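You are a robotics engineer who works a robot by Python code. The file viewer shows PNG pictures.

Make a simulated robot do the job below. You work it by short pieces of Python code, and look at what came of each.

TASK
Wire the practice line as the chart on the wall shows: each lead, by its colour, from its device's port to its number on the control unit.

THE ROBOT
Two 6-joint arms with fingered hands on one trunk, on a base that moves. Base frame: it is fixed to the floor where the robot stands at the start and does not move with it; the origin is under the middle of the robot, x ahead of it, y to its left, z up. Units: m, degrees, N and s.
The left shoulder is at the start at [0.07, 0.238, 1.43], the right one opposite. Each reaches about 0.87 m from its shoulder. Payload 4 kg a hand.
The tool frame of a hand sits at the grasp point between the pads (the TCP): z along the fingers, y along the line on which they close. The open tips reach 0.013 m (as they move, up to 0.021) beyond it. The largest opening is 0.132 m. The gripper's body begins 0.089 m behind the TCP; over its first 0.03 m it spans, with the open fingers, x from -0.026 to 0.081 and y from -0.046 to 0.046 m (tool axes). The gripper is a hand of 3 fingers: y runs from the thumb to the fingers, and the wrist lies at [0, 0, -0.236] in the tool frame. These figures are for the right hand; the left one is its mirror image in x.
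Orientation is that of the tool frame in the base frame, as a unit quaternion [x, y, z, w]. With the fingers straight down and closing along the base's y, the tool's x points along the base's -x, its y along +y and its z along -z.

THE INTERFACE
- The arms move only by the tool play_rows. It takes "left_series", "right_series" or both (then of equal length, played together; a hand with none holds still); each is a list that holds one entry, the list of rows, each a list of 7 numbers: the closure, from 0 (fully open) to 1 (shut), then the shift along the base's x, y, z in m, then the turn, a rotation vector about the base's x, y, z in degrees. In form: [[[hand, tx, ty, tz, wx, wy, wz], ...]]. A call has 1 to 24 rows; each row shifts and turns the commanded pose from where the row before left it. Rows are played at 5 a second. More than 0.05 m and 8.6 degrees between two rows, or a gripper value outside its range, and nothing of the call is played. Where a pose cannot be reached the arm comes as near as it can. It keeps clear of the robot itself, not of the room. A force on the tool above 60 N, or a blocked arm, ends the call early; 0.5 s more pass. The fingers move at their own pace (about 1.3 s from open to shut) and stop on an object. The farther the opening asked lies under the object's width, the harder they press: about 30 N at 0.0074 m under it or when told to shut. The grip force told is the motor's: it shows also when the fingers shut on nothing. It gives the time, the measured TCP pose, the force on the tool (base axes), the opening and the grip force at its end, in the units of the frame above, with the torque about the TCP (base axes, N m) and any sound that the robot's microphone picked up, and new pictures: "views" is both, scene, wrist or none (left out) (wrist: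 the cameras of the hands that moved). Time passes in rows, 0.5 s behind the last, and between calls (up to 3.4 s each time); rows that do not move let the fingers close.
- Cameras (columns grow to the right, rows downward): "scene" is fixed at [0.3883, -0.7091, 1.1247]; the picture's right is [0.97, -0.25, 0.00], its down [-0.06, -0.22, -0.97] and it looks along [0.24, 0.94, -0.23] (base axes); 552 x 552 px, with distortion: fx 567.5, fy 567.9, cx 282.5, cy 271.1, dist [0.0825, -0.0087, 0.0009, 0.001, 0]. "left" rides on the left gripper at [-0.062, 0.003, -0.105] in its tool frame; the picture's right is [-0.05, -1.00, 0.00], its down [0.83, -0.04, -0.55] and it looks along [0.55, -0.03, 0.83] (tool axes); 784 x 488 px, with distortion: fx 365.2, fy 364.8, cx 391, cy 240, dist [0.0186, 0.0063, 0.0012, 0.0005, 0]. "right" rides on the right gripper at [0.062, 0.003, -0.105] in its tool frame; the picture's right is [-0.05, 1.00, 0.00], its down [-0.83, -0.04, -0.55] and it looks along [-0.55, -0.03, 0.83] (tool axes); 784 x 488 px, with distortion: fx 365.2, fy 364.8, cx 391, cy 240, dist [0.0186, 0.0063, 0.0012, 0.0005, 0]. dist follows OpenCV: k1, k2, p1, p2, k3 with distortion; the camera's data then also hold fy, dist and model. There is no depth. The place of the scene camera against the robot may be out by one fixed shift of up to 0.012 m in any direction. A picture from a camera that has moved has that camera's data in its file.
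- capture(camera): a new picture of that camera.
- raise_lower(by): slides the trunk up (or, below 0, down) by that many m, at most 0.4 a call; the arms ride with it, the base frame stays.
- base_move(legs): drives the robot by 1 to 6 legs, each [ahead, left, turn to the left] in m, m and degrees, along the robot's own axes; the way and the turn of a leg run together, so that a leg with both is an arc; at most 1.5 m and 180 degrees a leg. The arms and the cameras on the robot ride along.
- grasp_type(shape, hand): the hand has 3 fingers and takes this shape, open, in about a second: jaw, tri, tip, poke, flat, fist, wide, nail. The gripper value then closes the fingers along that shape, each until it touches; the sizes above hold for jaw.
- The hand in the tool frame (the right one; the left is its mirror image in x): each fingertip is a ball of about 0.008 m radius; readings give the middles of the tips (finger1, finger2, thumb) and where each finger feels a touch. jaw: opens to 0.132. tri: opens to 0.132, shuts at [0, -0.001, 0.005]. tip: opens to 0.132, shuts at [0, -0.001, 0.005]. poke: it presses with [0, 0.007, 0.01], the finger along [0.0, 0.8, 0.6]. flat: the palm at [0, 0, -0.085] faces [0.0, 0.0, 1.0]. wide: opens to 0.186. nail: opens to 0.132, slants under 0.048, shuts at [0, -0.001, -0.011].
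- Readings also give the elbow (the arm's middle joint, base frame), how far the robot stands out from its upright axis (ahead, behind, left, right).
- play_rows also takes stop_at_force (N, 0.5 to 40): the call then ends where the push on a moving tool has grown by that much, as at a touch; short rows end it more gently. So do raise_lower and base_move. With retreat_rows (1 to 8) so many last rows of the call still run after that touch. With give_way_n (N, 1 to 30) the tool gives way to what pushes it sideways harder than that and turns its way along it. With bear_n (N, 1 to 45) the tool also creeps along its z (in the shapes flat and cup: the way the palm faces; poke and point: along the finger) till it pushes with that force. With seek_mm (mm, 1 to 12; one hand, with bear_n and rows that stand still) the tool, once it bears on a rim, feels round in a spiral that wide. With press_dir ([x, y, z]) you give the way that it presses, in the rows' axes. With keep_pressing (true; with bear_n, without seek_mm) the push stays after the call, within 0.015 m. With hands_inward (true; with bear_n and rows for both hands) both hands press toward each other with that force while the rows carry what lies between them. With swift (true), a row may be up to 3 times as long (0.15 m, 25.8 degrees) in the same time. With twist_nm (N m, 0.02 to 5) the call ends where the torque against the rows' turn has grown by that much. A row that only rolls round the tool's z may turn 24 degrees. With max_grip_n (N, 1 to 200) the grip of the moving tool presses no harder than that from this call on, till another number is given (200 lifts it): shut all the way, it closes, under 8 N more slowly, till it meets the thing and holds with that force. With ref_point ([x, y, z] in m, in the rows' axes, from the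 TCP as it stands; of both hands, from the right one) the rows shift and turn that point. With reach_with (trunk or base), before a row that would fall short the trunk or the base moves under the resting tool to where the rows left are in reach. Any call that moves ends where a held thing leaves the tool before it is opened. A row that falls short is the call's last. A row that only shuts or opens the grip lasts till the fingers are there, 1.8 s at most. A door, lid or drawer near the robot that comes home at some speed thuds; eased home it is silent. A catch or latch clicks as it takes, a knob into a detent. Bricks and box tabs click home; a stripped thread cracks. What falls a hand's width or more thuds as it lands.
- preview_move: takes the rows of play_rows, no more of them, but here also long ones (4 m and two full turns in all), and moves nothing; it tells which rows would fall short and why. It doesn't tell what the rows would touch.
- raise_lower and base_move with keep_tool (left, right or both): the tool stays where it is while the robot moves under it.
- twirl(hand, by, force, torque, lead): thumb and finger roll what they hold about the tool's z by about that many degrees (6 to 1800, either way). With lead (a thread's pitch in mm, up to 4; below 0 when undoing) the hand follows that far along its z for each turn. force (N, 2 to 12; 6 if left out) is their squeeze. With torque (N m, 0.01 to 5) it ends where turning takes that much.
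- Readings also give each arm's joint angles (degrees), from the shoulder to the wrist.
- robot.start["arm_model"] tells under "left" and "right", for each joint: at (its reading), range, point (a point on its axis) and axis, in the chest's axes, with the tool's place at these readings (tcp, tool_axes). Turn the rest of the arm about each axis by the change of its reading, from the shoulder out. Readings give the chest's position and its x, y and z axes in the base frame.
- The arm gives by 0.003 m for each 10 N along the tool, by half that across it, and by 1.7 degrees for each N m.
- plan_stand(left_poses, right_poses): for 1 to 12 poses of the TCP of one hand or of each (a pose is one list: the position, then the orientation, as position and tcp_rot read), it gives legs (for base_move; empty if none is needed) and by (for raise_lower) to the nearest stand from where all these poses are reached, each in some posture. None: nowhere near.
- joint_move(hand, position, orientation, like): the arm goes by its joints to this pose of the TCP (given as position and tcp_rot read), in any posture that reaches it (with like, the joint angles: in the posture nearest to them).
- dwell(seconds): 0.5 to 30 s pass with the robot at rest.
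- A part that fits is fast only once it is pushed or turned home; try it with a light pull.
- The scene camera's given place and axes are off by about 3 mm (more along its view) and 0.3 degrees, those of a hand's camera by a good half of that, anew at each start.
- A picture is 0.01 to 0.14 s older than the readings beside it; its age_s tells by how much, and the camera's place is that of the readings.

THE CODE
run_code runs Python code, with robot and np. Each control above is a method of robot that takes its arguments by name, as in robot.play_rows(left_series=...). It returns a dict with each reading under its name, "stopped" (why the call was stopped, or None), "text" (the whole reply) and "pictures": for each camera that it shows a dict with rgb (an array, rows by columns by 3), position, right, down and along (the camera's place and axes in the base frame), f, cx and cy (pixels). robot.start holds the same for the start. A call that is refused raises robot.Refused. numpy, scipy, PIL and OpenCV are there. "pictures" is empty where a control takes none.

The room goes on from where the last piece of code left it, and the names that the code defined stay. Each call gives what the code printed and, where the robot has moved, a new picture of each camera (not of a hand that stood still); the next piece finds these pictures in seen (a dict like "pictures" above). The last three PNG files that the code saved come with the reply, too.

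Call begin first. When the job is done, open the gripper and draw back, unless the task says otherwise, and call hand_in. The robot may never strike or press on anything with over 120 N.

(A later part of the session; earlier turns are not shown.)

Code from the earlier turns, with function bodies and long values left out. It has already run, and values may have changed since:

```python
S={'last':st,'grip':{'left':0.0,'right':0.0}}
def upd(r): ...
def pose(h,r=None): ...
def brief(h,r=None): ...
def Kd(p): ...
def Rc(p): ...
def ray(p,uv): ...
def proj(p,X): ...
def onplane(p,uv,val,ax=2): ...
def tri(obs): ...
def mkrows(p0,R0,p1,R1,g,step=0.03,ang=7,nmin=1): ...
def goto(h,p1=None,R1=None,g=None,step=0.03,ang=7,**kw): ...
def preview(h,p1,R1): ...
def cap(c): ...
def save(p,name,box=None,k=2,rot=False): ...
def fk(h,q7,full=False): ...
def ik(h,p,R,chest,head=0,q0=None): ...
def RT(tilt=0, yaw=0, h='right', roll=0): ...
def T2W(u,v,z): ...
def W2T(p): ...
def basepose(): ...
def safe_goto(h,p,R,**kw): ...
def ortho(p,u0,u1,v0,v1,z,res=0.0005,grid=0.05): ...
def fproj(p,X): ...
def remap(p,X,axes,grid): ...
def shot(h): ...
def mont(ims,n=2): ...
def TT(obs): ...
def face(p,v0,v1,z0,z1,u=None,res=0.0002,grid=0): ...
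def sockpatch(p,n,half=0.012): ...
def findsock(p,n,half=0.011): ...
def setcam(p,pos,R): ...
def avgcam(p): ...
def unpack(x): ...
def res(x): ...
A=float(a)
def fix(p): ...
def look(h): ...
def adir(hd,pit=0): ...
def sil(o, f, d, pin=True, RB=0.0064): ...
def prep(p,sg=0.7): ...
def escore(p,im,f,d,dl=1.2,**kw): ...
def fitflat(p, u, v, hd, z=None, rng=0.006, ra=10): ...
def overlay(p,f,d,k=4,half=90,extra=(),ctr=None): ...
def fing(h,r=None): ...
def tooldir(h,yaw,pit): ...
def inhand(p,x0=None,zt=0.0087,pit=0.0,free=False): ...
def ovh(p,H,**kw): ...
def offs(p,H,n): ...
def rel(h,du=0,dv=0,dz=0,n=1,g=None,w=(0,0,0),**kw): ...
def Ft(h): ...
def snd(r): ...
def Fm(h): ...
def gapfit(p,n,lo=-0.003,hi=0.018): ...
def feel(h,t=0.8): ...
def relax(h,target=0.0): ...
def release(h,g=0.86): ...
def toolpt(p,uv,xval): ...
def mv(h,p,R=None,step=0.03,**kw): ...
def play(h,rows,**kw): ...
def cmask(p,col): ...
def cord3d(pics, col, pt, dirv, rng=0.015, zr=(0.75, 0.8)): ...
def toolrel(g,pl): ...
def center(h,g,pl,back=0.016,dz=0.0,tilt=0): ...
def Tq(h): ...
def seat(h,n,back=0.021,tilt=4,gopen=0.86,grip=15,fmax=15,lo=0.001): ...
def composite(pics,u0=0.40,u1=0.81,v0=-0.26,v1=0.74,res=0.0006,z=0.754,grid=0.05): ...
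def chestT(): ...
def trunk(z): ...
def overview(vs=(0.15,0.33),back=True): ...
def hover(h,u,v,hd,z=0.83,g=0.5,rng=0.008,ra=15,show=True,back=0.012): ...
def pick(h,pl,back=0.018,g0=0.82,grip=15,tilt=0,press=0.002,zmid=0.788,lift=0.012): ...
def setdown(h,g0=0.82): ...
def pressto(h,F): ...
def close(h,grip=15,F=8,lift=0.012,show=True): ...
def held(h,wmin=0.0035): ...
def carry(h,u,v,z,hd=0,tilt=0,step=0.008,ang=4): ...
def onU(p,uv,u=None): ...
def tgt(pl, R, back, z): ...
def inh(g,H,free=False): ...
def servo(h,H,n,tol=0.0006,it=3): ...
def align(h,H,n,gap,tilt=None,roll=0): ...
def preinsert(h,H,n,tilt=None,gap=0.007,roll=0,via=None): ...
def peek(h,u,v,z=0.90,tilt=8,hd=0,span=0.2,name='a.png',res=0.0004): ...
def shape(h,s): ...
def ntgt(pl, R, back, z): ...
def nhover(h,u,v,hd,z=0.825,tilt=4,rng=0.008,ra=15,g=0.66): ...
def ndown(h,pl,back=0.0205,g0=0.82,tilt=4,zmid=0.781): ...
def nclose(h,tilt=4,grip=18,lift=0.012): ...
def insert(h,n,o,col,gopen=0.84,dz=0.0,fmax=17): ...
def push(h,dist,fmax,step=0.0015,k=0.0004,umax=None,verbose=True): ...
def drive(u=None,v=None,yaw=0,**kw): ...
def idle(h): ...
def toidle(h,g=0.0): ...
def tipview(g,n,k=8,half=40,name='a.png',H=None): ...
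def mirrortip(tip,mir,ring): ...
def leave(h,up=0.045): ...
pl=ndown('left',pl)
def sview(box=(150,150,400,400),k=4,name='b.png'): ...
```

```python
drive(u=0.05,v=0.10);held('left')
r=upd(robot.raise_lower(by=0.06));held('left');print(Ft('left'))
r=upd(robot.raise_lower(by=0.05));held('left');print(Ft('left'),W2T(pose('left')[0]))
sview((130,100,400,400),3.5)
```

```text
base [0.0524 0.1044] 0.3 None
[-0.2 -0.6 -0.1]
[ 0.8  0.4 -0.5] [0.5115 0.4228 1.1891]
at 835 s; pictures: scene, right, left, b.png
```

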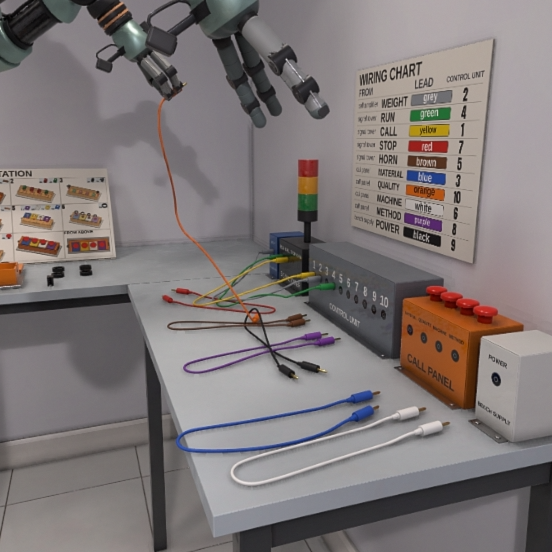

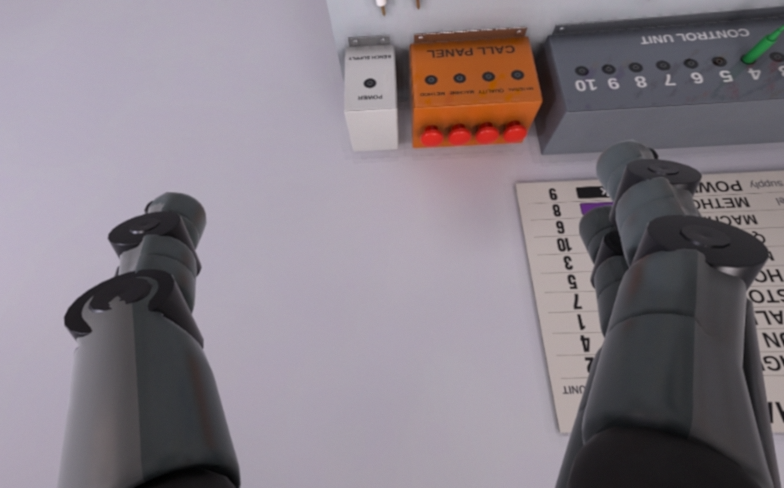

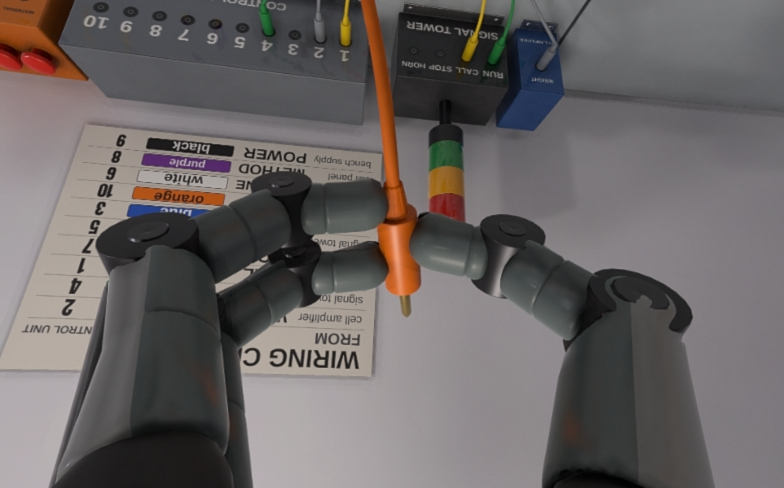

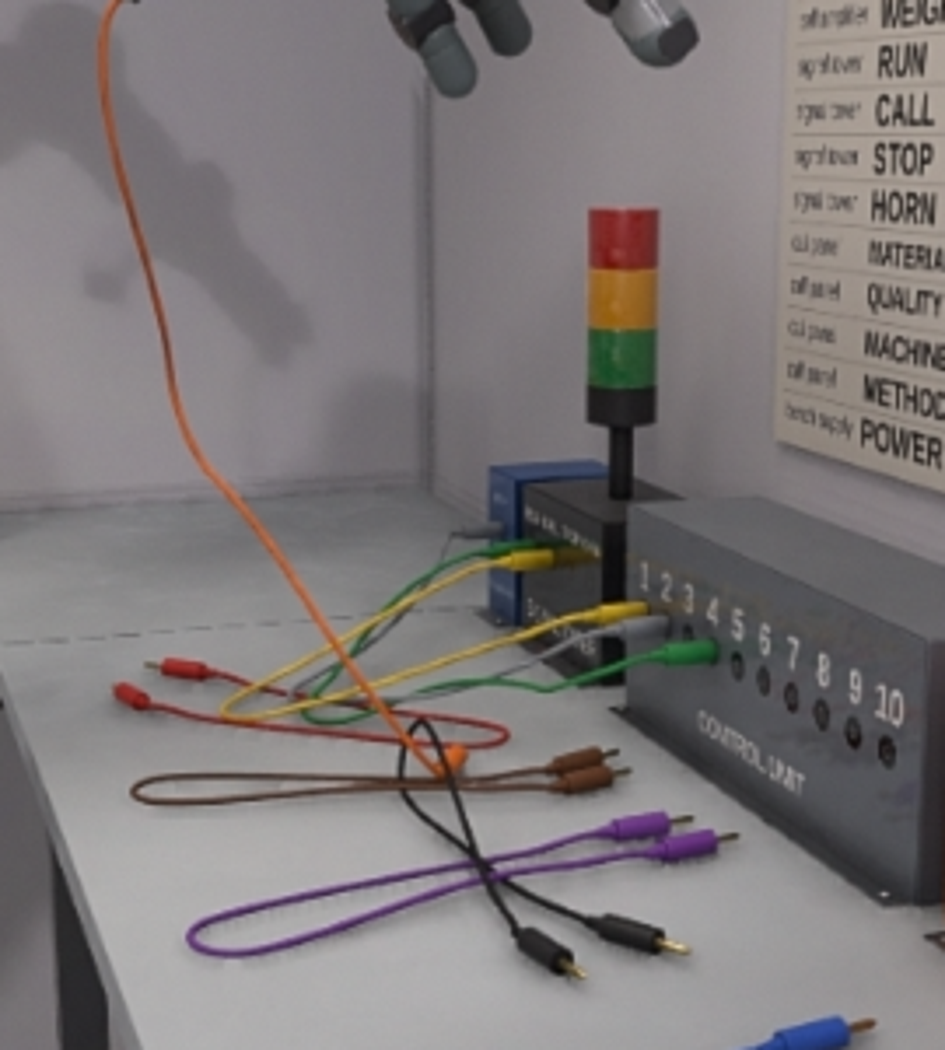

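```python
import time
names=['pose','brief','upd','play','mv','rel','RT','carry','held','drive','trunk','toidle','idle','shape','look','cap','save','sview','ortho','peek','overview','composite','onplane','onU','cord3d','fitflat','nhover','ndown','nclose','inh','preinsert','tipview','mirrortip','insert','push','release','seat','leave','gapfit','feel','fing','Fm','Ft','Tq','pressto','setdown']
s=cap('scene'); l=cap('left'); r_=cap('right')
save(s,'a.png',k=2); save(l,'b.png',k=1.5) if False else save(l,'b.png',k=2); save(r_,'c.png',k=1)
brief('left'); brief('right')
```

```text
left t 833.9 p [0.4676 0.4709 1.1891] rpy [179.9 -38.   10.6] F [0.8, 0.5, -0.5] w 0.0058 gf 12.9 J [-7.2, 43.5, 0.0, 139.9, 26.5, -87.8, -54.2] stop None
right t 833.9 p [ 0.5422 -0.1196  1.1443] rpy [ 179.9   34.8 -174.3] F [-0.1, -0.3, 0.0] w 0.1321 gf 0.0 J [-4.0, 18.7, 0.0, 133.1, 14.7, -92.5, -77.4] stop None
at 839 s; pictures: a.png, b.png, c.png
```

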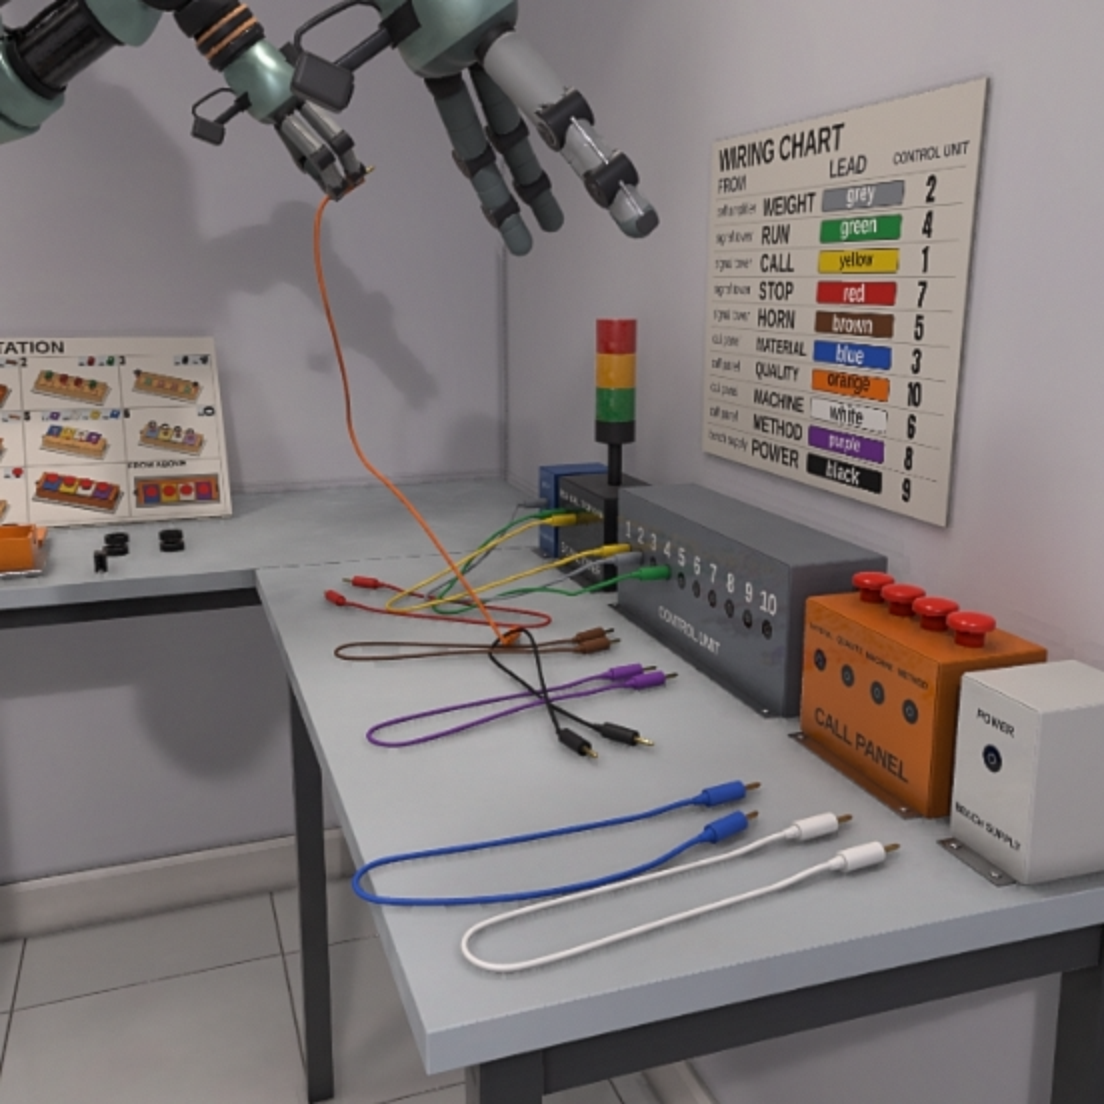

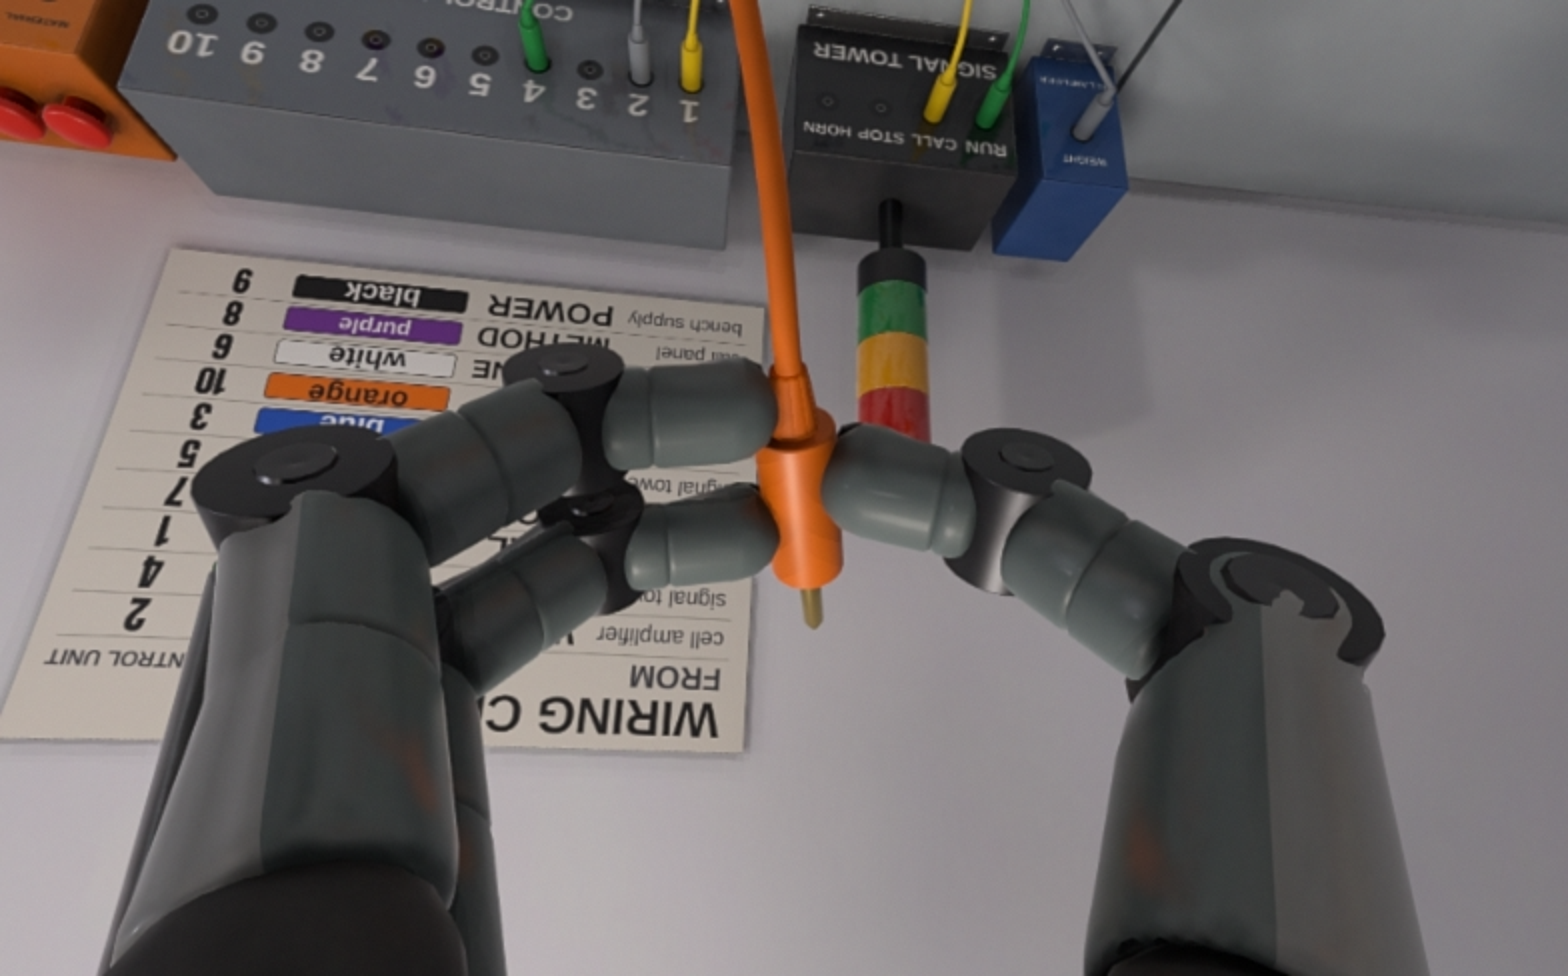

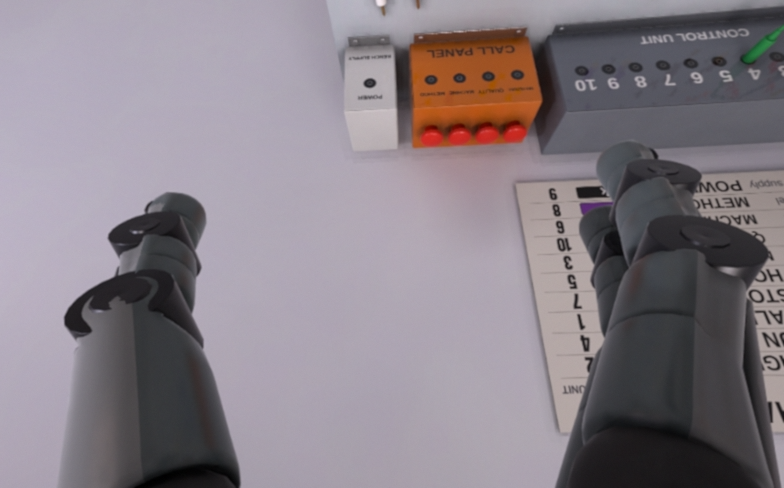

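```python
sview((220,290,340,390),k=9,name='a.png')
```

```text
at 839 s; pictures: a.png
```

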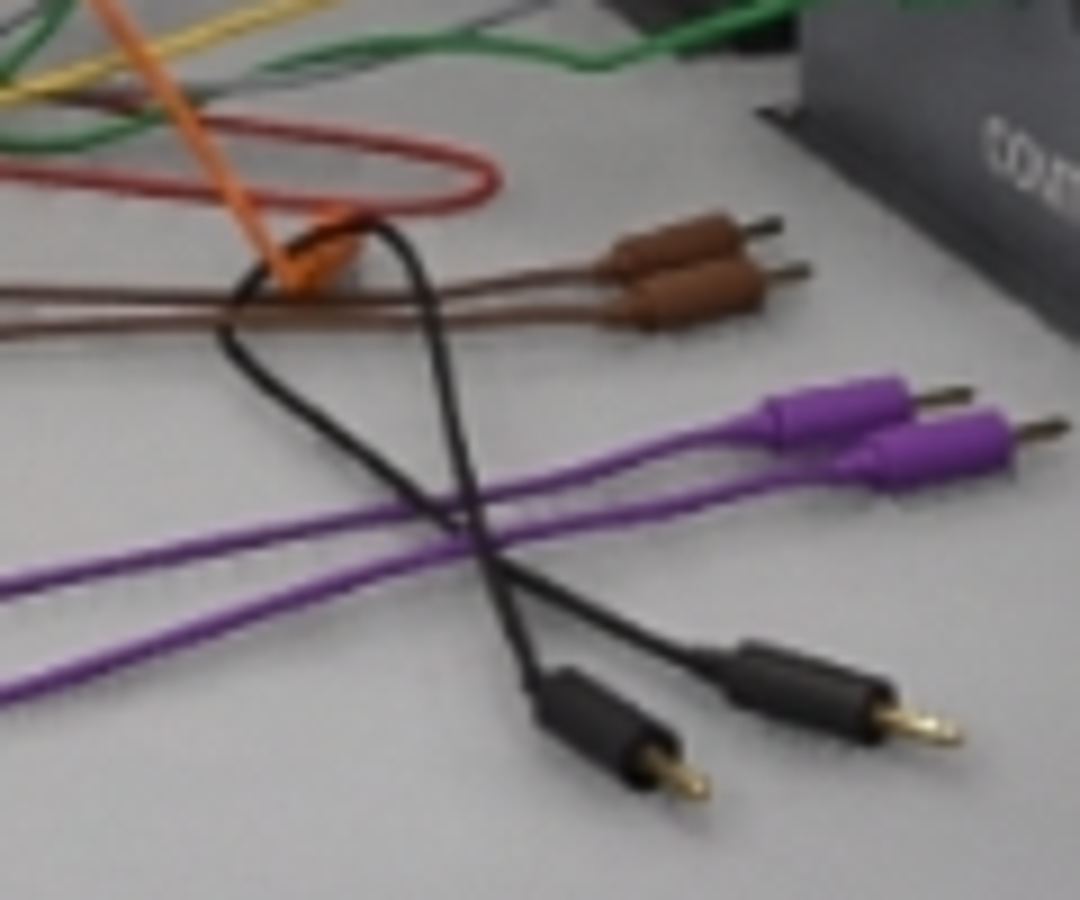

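```python
drive(u=0.052,v=-0.09)
held('left');print(W2T(pose('left')[0]),Ft('left'))
sview((130,60,400,400),k=3,name='a.png');sview((220,290,340,390),k=8,name='b.png')
```

```text
base [ 0.0462 -0.0935] 0.3 None
[0.5096 0.2244 1.1902] [-0.3 -0.4  0.2]
at 841 s; pictures: scene, right, left, a.png, b.png
```

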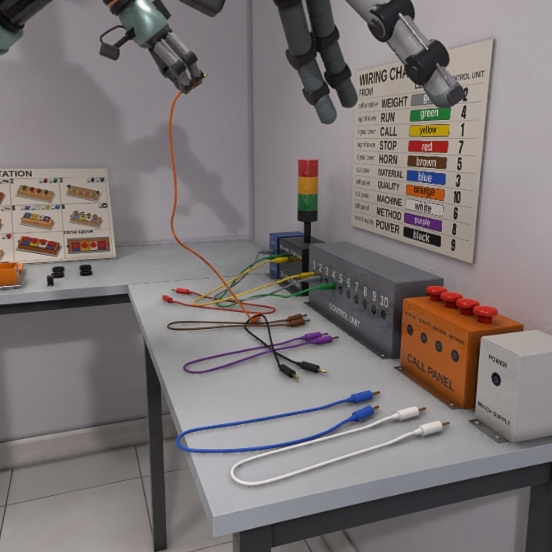

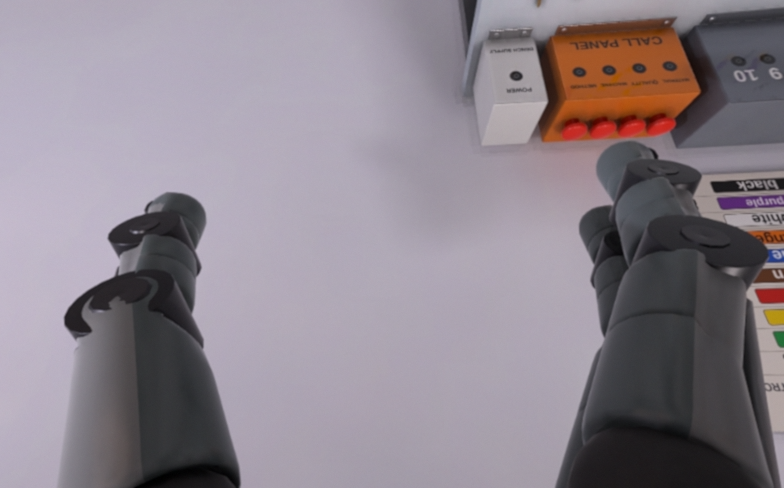

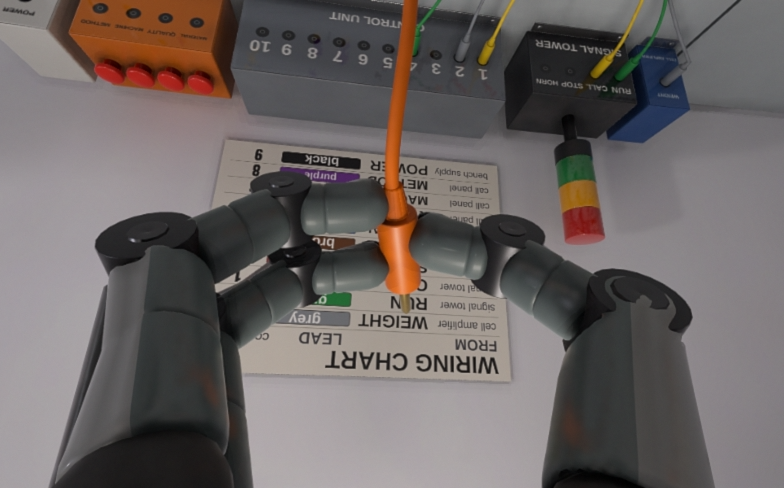

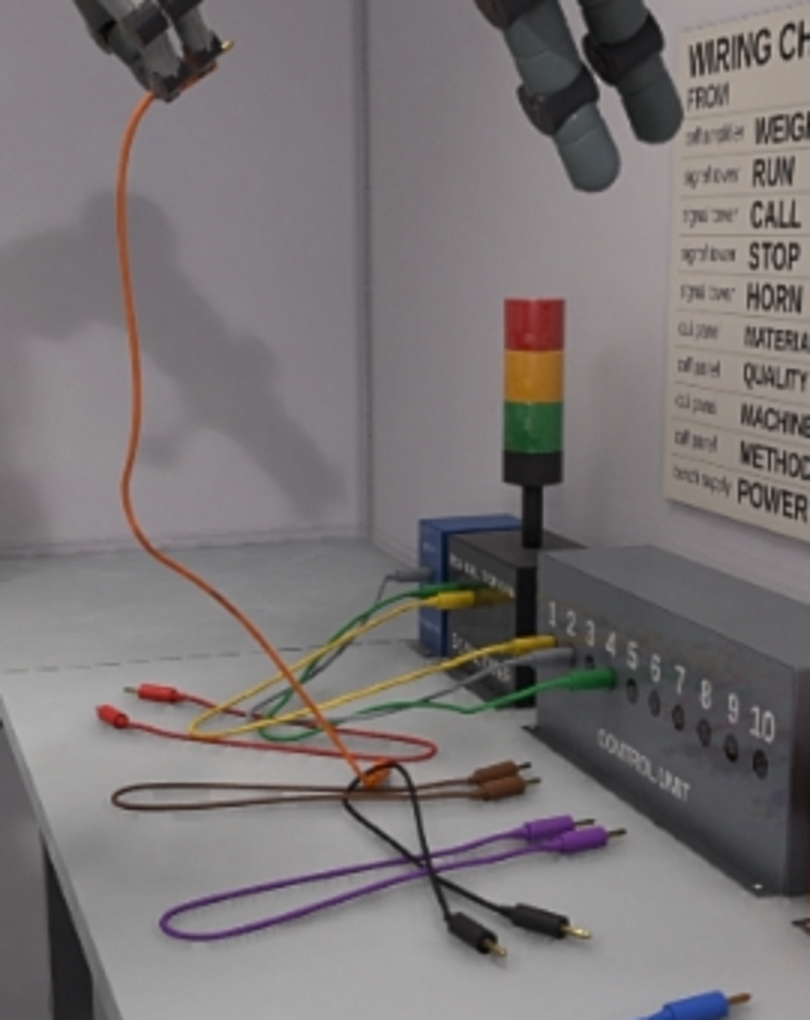

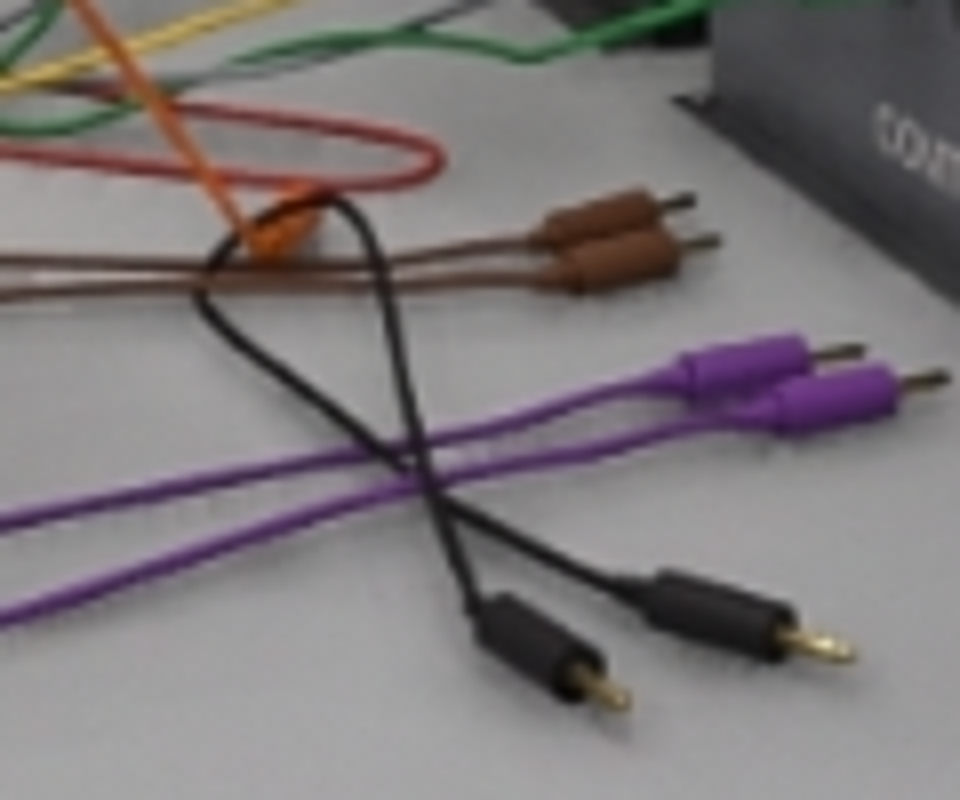

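```python
carry('left',0.58,0.25,1.285,hd=0,tilt=48,step=0.008)
upd(robot.dwell(seconds=0.5))
sview((130,20,400,400),k=3,name='a.png');sview((220,280,340,390),k=8,name='b.png')
```

```text
carry [0.3 0.4 0.7] 0.0054;
at 847 s; pictures: scene, left, a.png, b.png
```

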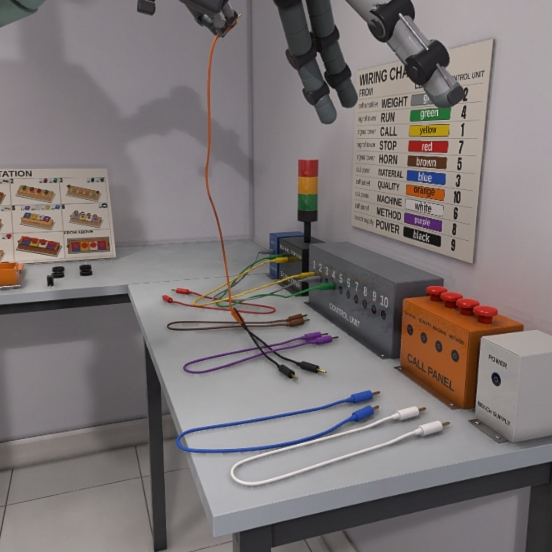

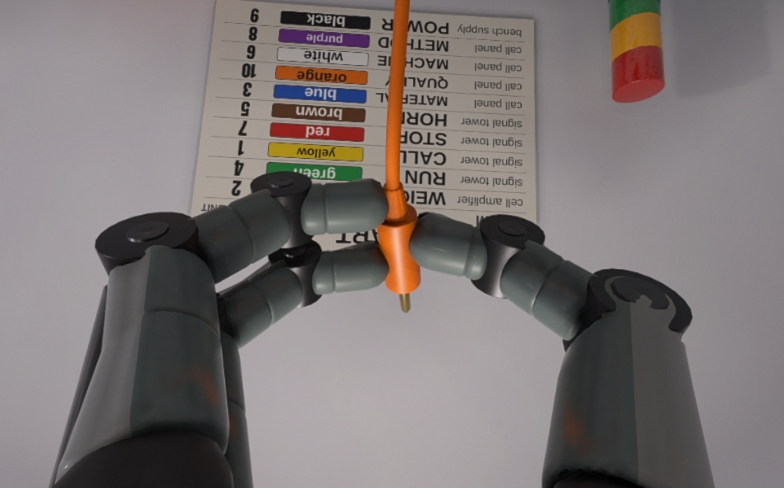

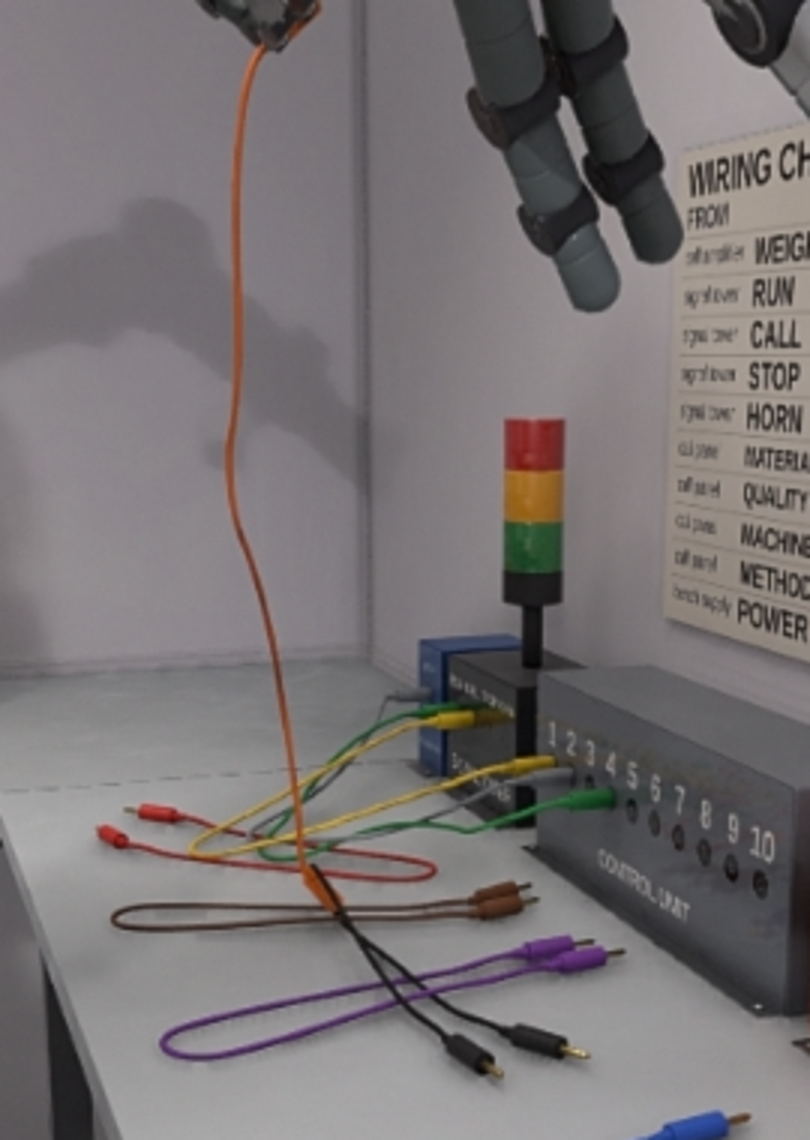

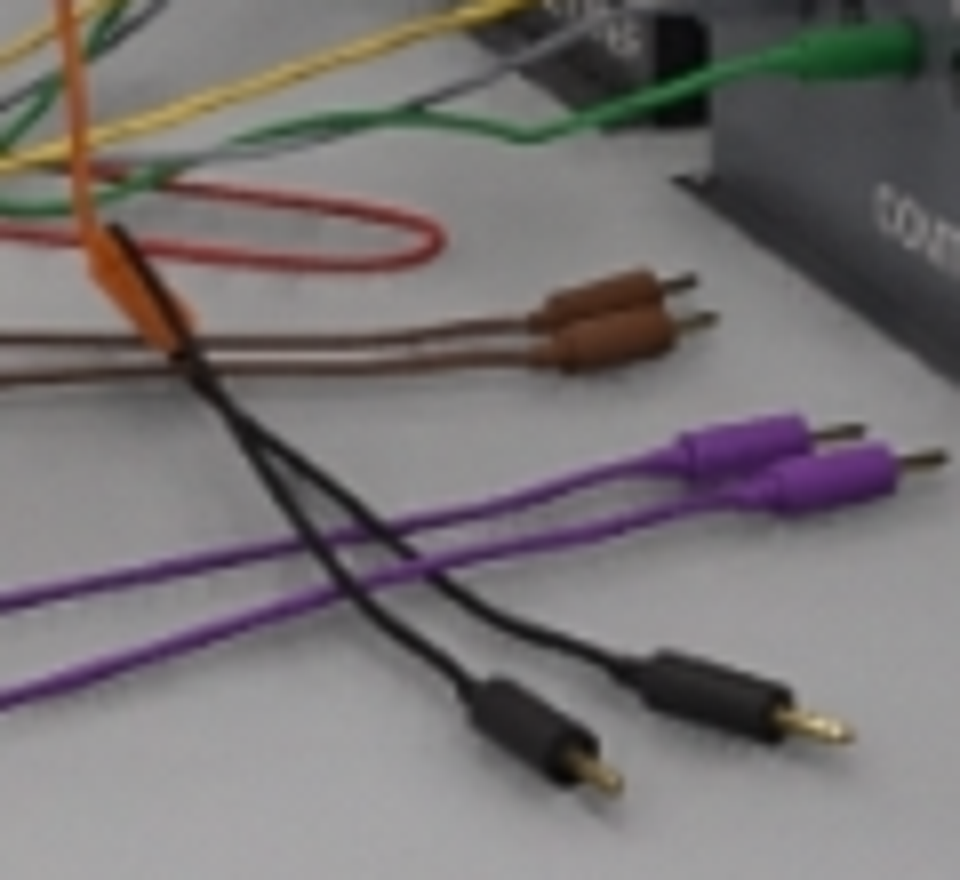

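```python
try:
    carry('left',0.555,0.26,1.32,hd=0,tilt=55,step=0.004)
except Exception as e: print(e)
upd(robot.dwell(seconds=0.5))
sview((130,0,400,400),k=3,name='a.png');sview((200,270,340,390),k=7,name='b.png')
```

```text
left hand would fall short: row 1 (row 1: the arm can't take that pose from this posture; short by 0.025 m and 4.0 degrees; the last pose is in reach with the trunk moved by -0.15 m; with reach_with the robot looks for a place from which the rows are in reach)
left fingertips at the last pose, as now bent (base frame): [[0.51, 0.302, 1.318], [0.525, 0.304, 1.337], [0.515, 0.325, 1.328]]
at 847 s; pictures: scene, a.png, b.png
```

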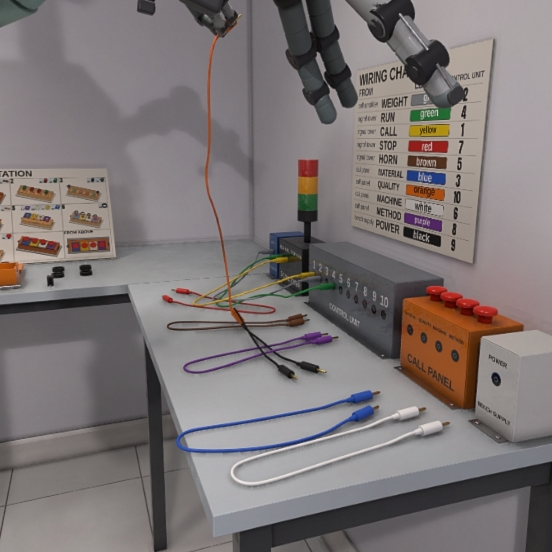

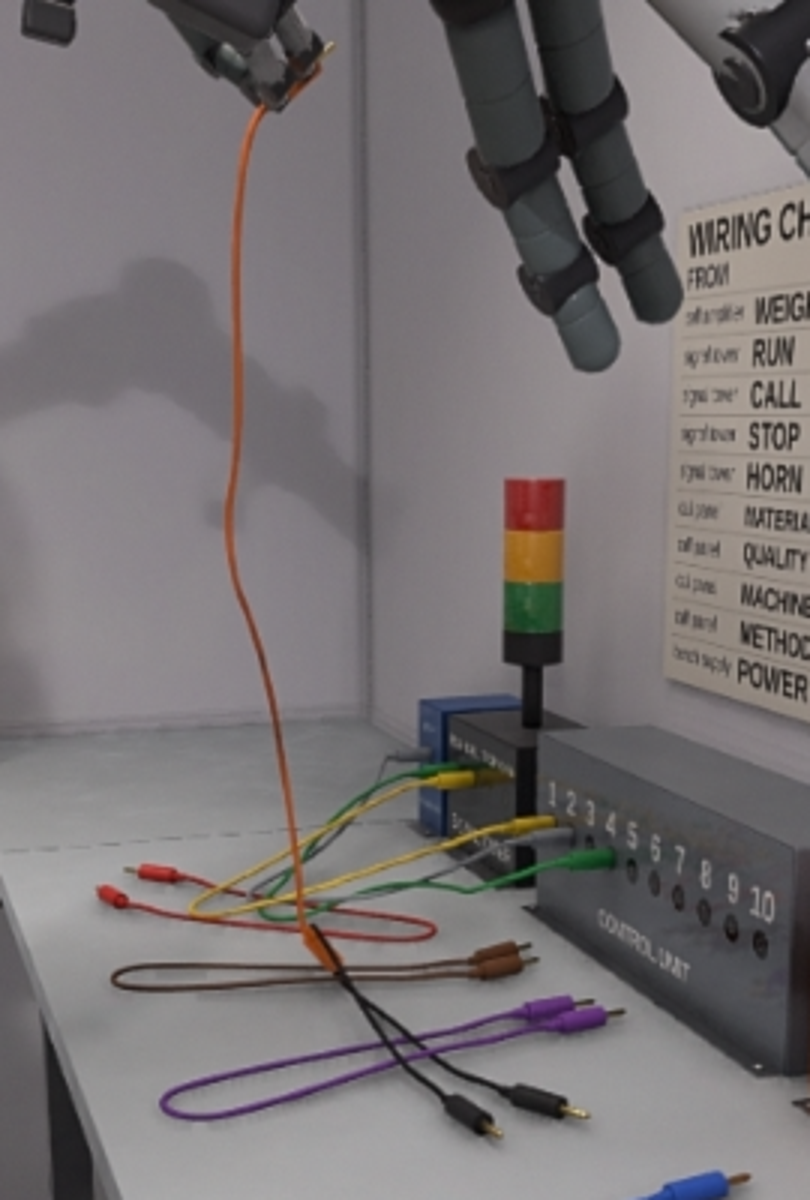

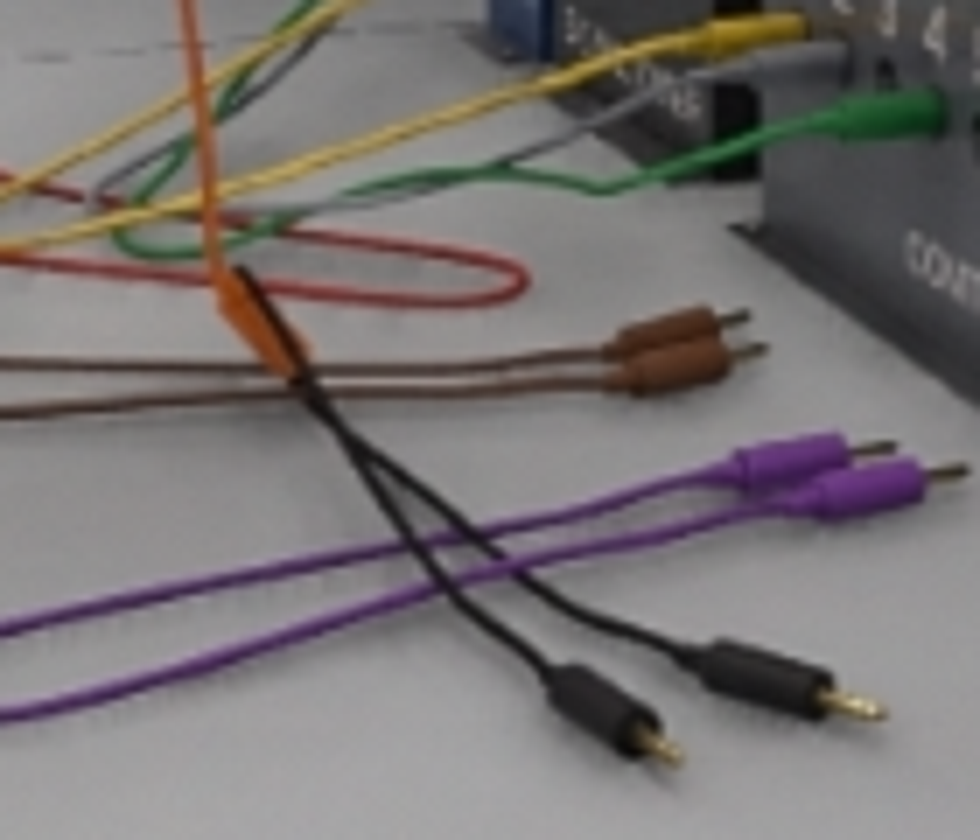

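```python
def canreach(h,p,R):
    p0,R0=pose(h)
    t=robot.preview_move(**{h+'_series':[mkrows(p0,R0,np.array(p),R,0,0.05,12)[:24]]})['text']
    return t.startswith('every row'),t[:160]
print(chestT(),S['last']['left_joints'] if 'left_joints' in S['last'] else '')
brief('left')
for u,v,z,t in [(0.58,0.25,1.32,55),(0.60,0.25,1.32,55),(0.62,0.25,1.33,55),(0.62,0.25,1.33,62),(0.64,0.25,1.35,62),(0.58,0.3,1.32,55),(0.58,0.2,1.32,55),(0.64,0.2,1.35,50),(0.62,0.25,1.33,48)]:
    print(u,v,z,t,canreach('left',T2W(u,v,z),RT(t,A,'left')))
```

```text
[ 0.0505 -0.0906  1.4791] 
left t 847.0 p [0.5521 0.307  1.2834] rpy [179.9 -47.7   5.9] F [0.1, -0.2, 0.2] w 0.0053 gf 12.5 J [6.5, 57.1, 0.0, 133.6, 40.1, -78.7, -53.7] stop None
0.58 0.25 1.32 55 (True, 'every row is in reach\nleft fingertips at the last pose, as now bent (base frame): [[0.536, 0.294, 1.318], [0.55, 0.297, 1.337], [0.541, 0.318, 1.328]]')
0.6 0.25 1.32 55 (True, 'every row is in reach\nleft fingertips at the last pose, as now bent (base frame): [[0.556, 0.296, 1.318], [0.57, 0.299, 1.337], [0.561, 0.32, 1.328]]')
0.62 0.25 1.33 55 (True, 'every row is in reach\nleft fingertips at the last pose, as now bent (base frame): [[0.576, 0.298, 1.328], [0.59, 0.301, 1.347], [0.581, 0.322, 1.338]]')
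0.62 0.25 1.33 62 (True, 'every row is in reach\nleft fingertips at the last pose, as now bent (base frame): [[0.576, 0.298, 1.326], [0.588, 0.301, 1.346], [0.58, 0.322, 1.336]]')
0.64 0.25 1.35 62 (True, 'every row is in reach\nleft fingertips at the last pose, as now bent (base frame): [[0.596, 0.3, 1.346], [0.608, 0.303, 1.366], [0.6, 0.324, 1.356]]')
0.58 0.3 1.32 55 (False, "left hand would fall short: row 1, 2 (row 1: the arm can't take that pose from this posture; short by 0.007 m and 1.0 degrees; the last pose is in reach with th")
0.58 0.2 1.32 55 (True, 'every row is in reach\nleft fingertips at the last pose, as now bent (base frame): [[0.541, 0.245, 1.318], [0.555, 0.247, 1.337], [0.546, 0.268, 1.328]]')
0.64 0.2 1.35 50 (True, 'every row is in reach\nleft fingertips at the last pose, as now bent (base frame): [[0.6, 0.25, 1.349], [0.616, 0.253, 1.367], [0.606, 0.274, 1.358]]')
0.62 0.25 1.33 48 (True, 'every row is in reach\nleft fingertips at the last pose, as now bent (base frame): [[0.576, 0.298, 1.33], [0.592, 0.301, 1.347], [0.581, 0.322, 1.339]]')
at 847 s; pictures: scene
```

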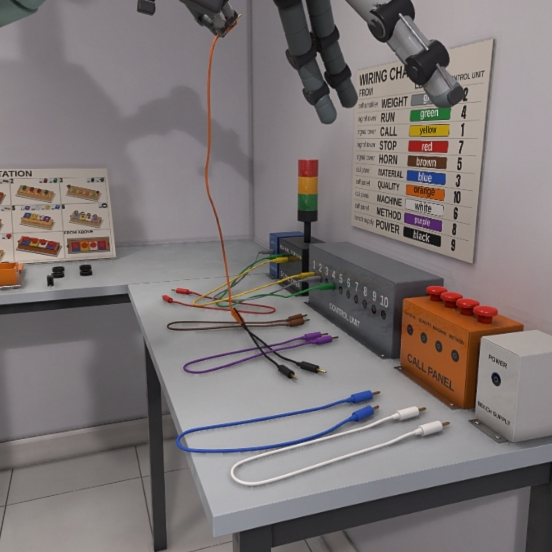

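```python
carry('left',0.58,0.24,1.32,hd=0,tilt=55,step=0.004)
upd(robot.dwell(seconds=0.5))
sview((130,0,400,400),k=3,name='a.png');sview((200,270,340,390),k=7,name='b.png')
```

```text
carry [ 0.8 -0.3  0.4] 0.0053;
at 852 s; pictures: scene, left, a.png, b.png
```

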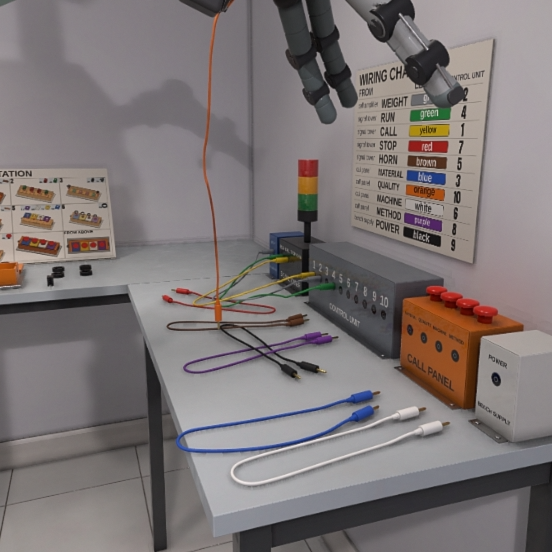

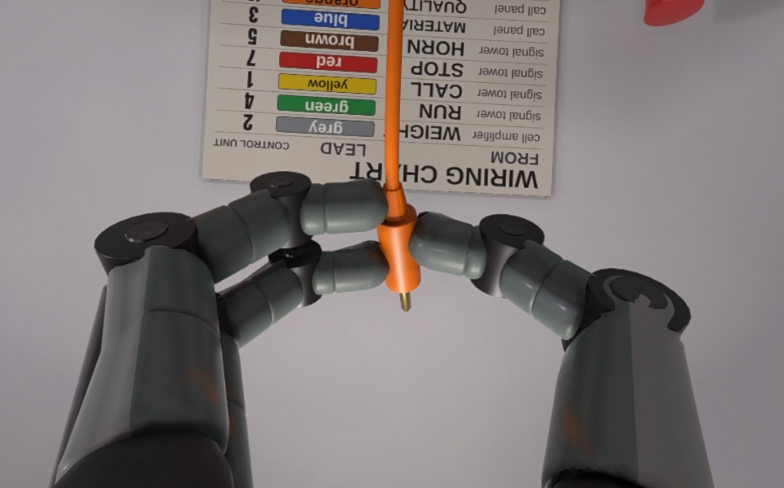

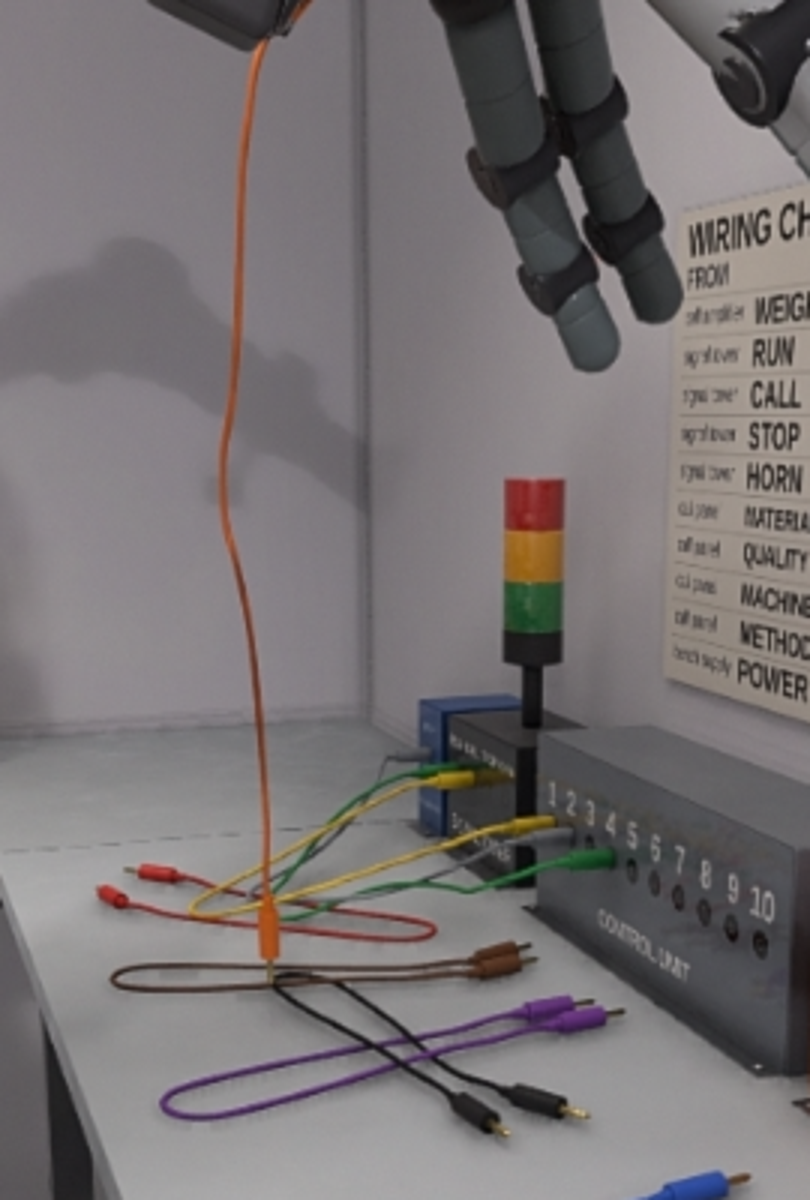

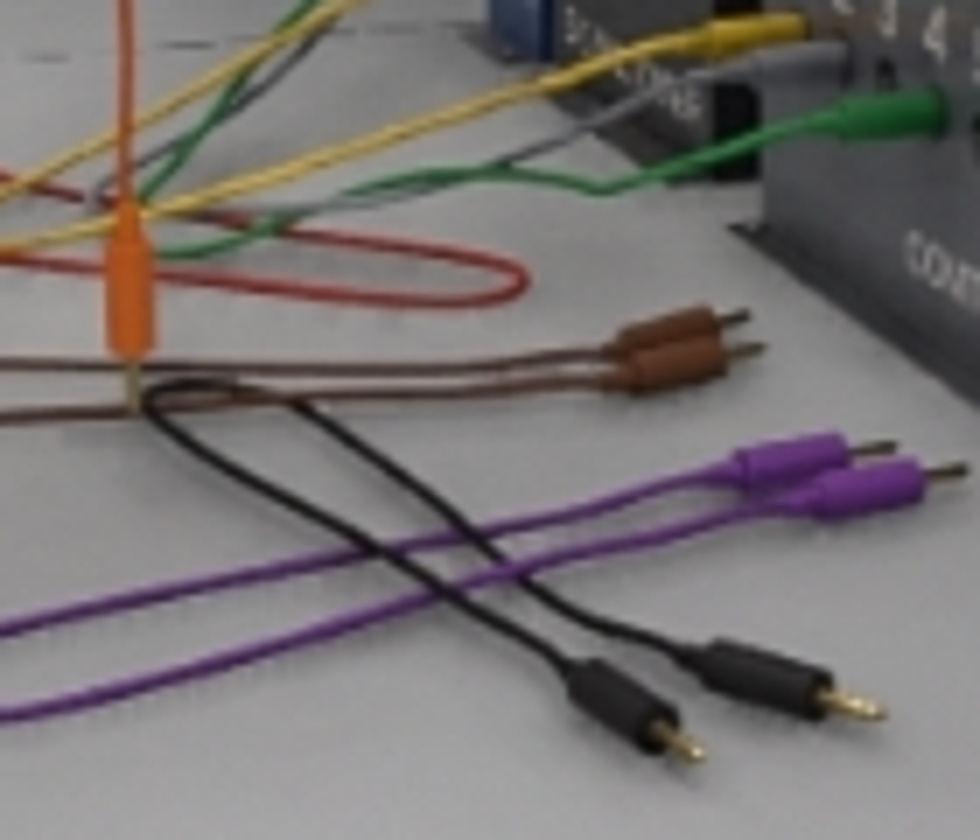

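```python
carry('left',0.62,0.24,1.347,hd=0,tilt=58,step=0.005)
upd(robot.dwell(seconds=1.0))
drive(yaw=-24,stop_at_force=15)
upd(robot.dwell(seconds=2.0));held('left');print(W2T(pose('left')[0]))
sview((150,0,520,480),k=2.2,name='a.png')
```

```text
carry [1.  0.1 0.6] 0.0053;base [ 0.047  -0.0941] -24.2 None
[ 0.7054 -0.0229  1.3451]
at 864 s; pictures: scene, right, left, a.png
```

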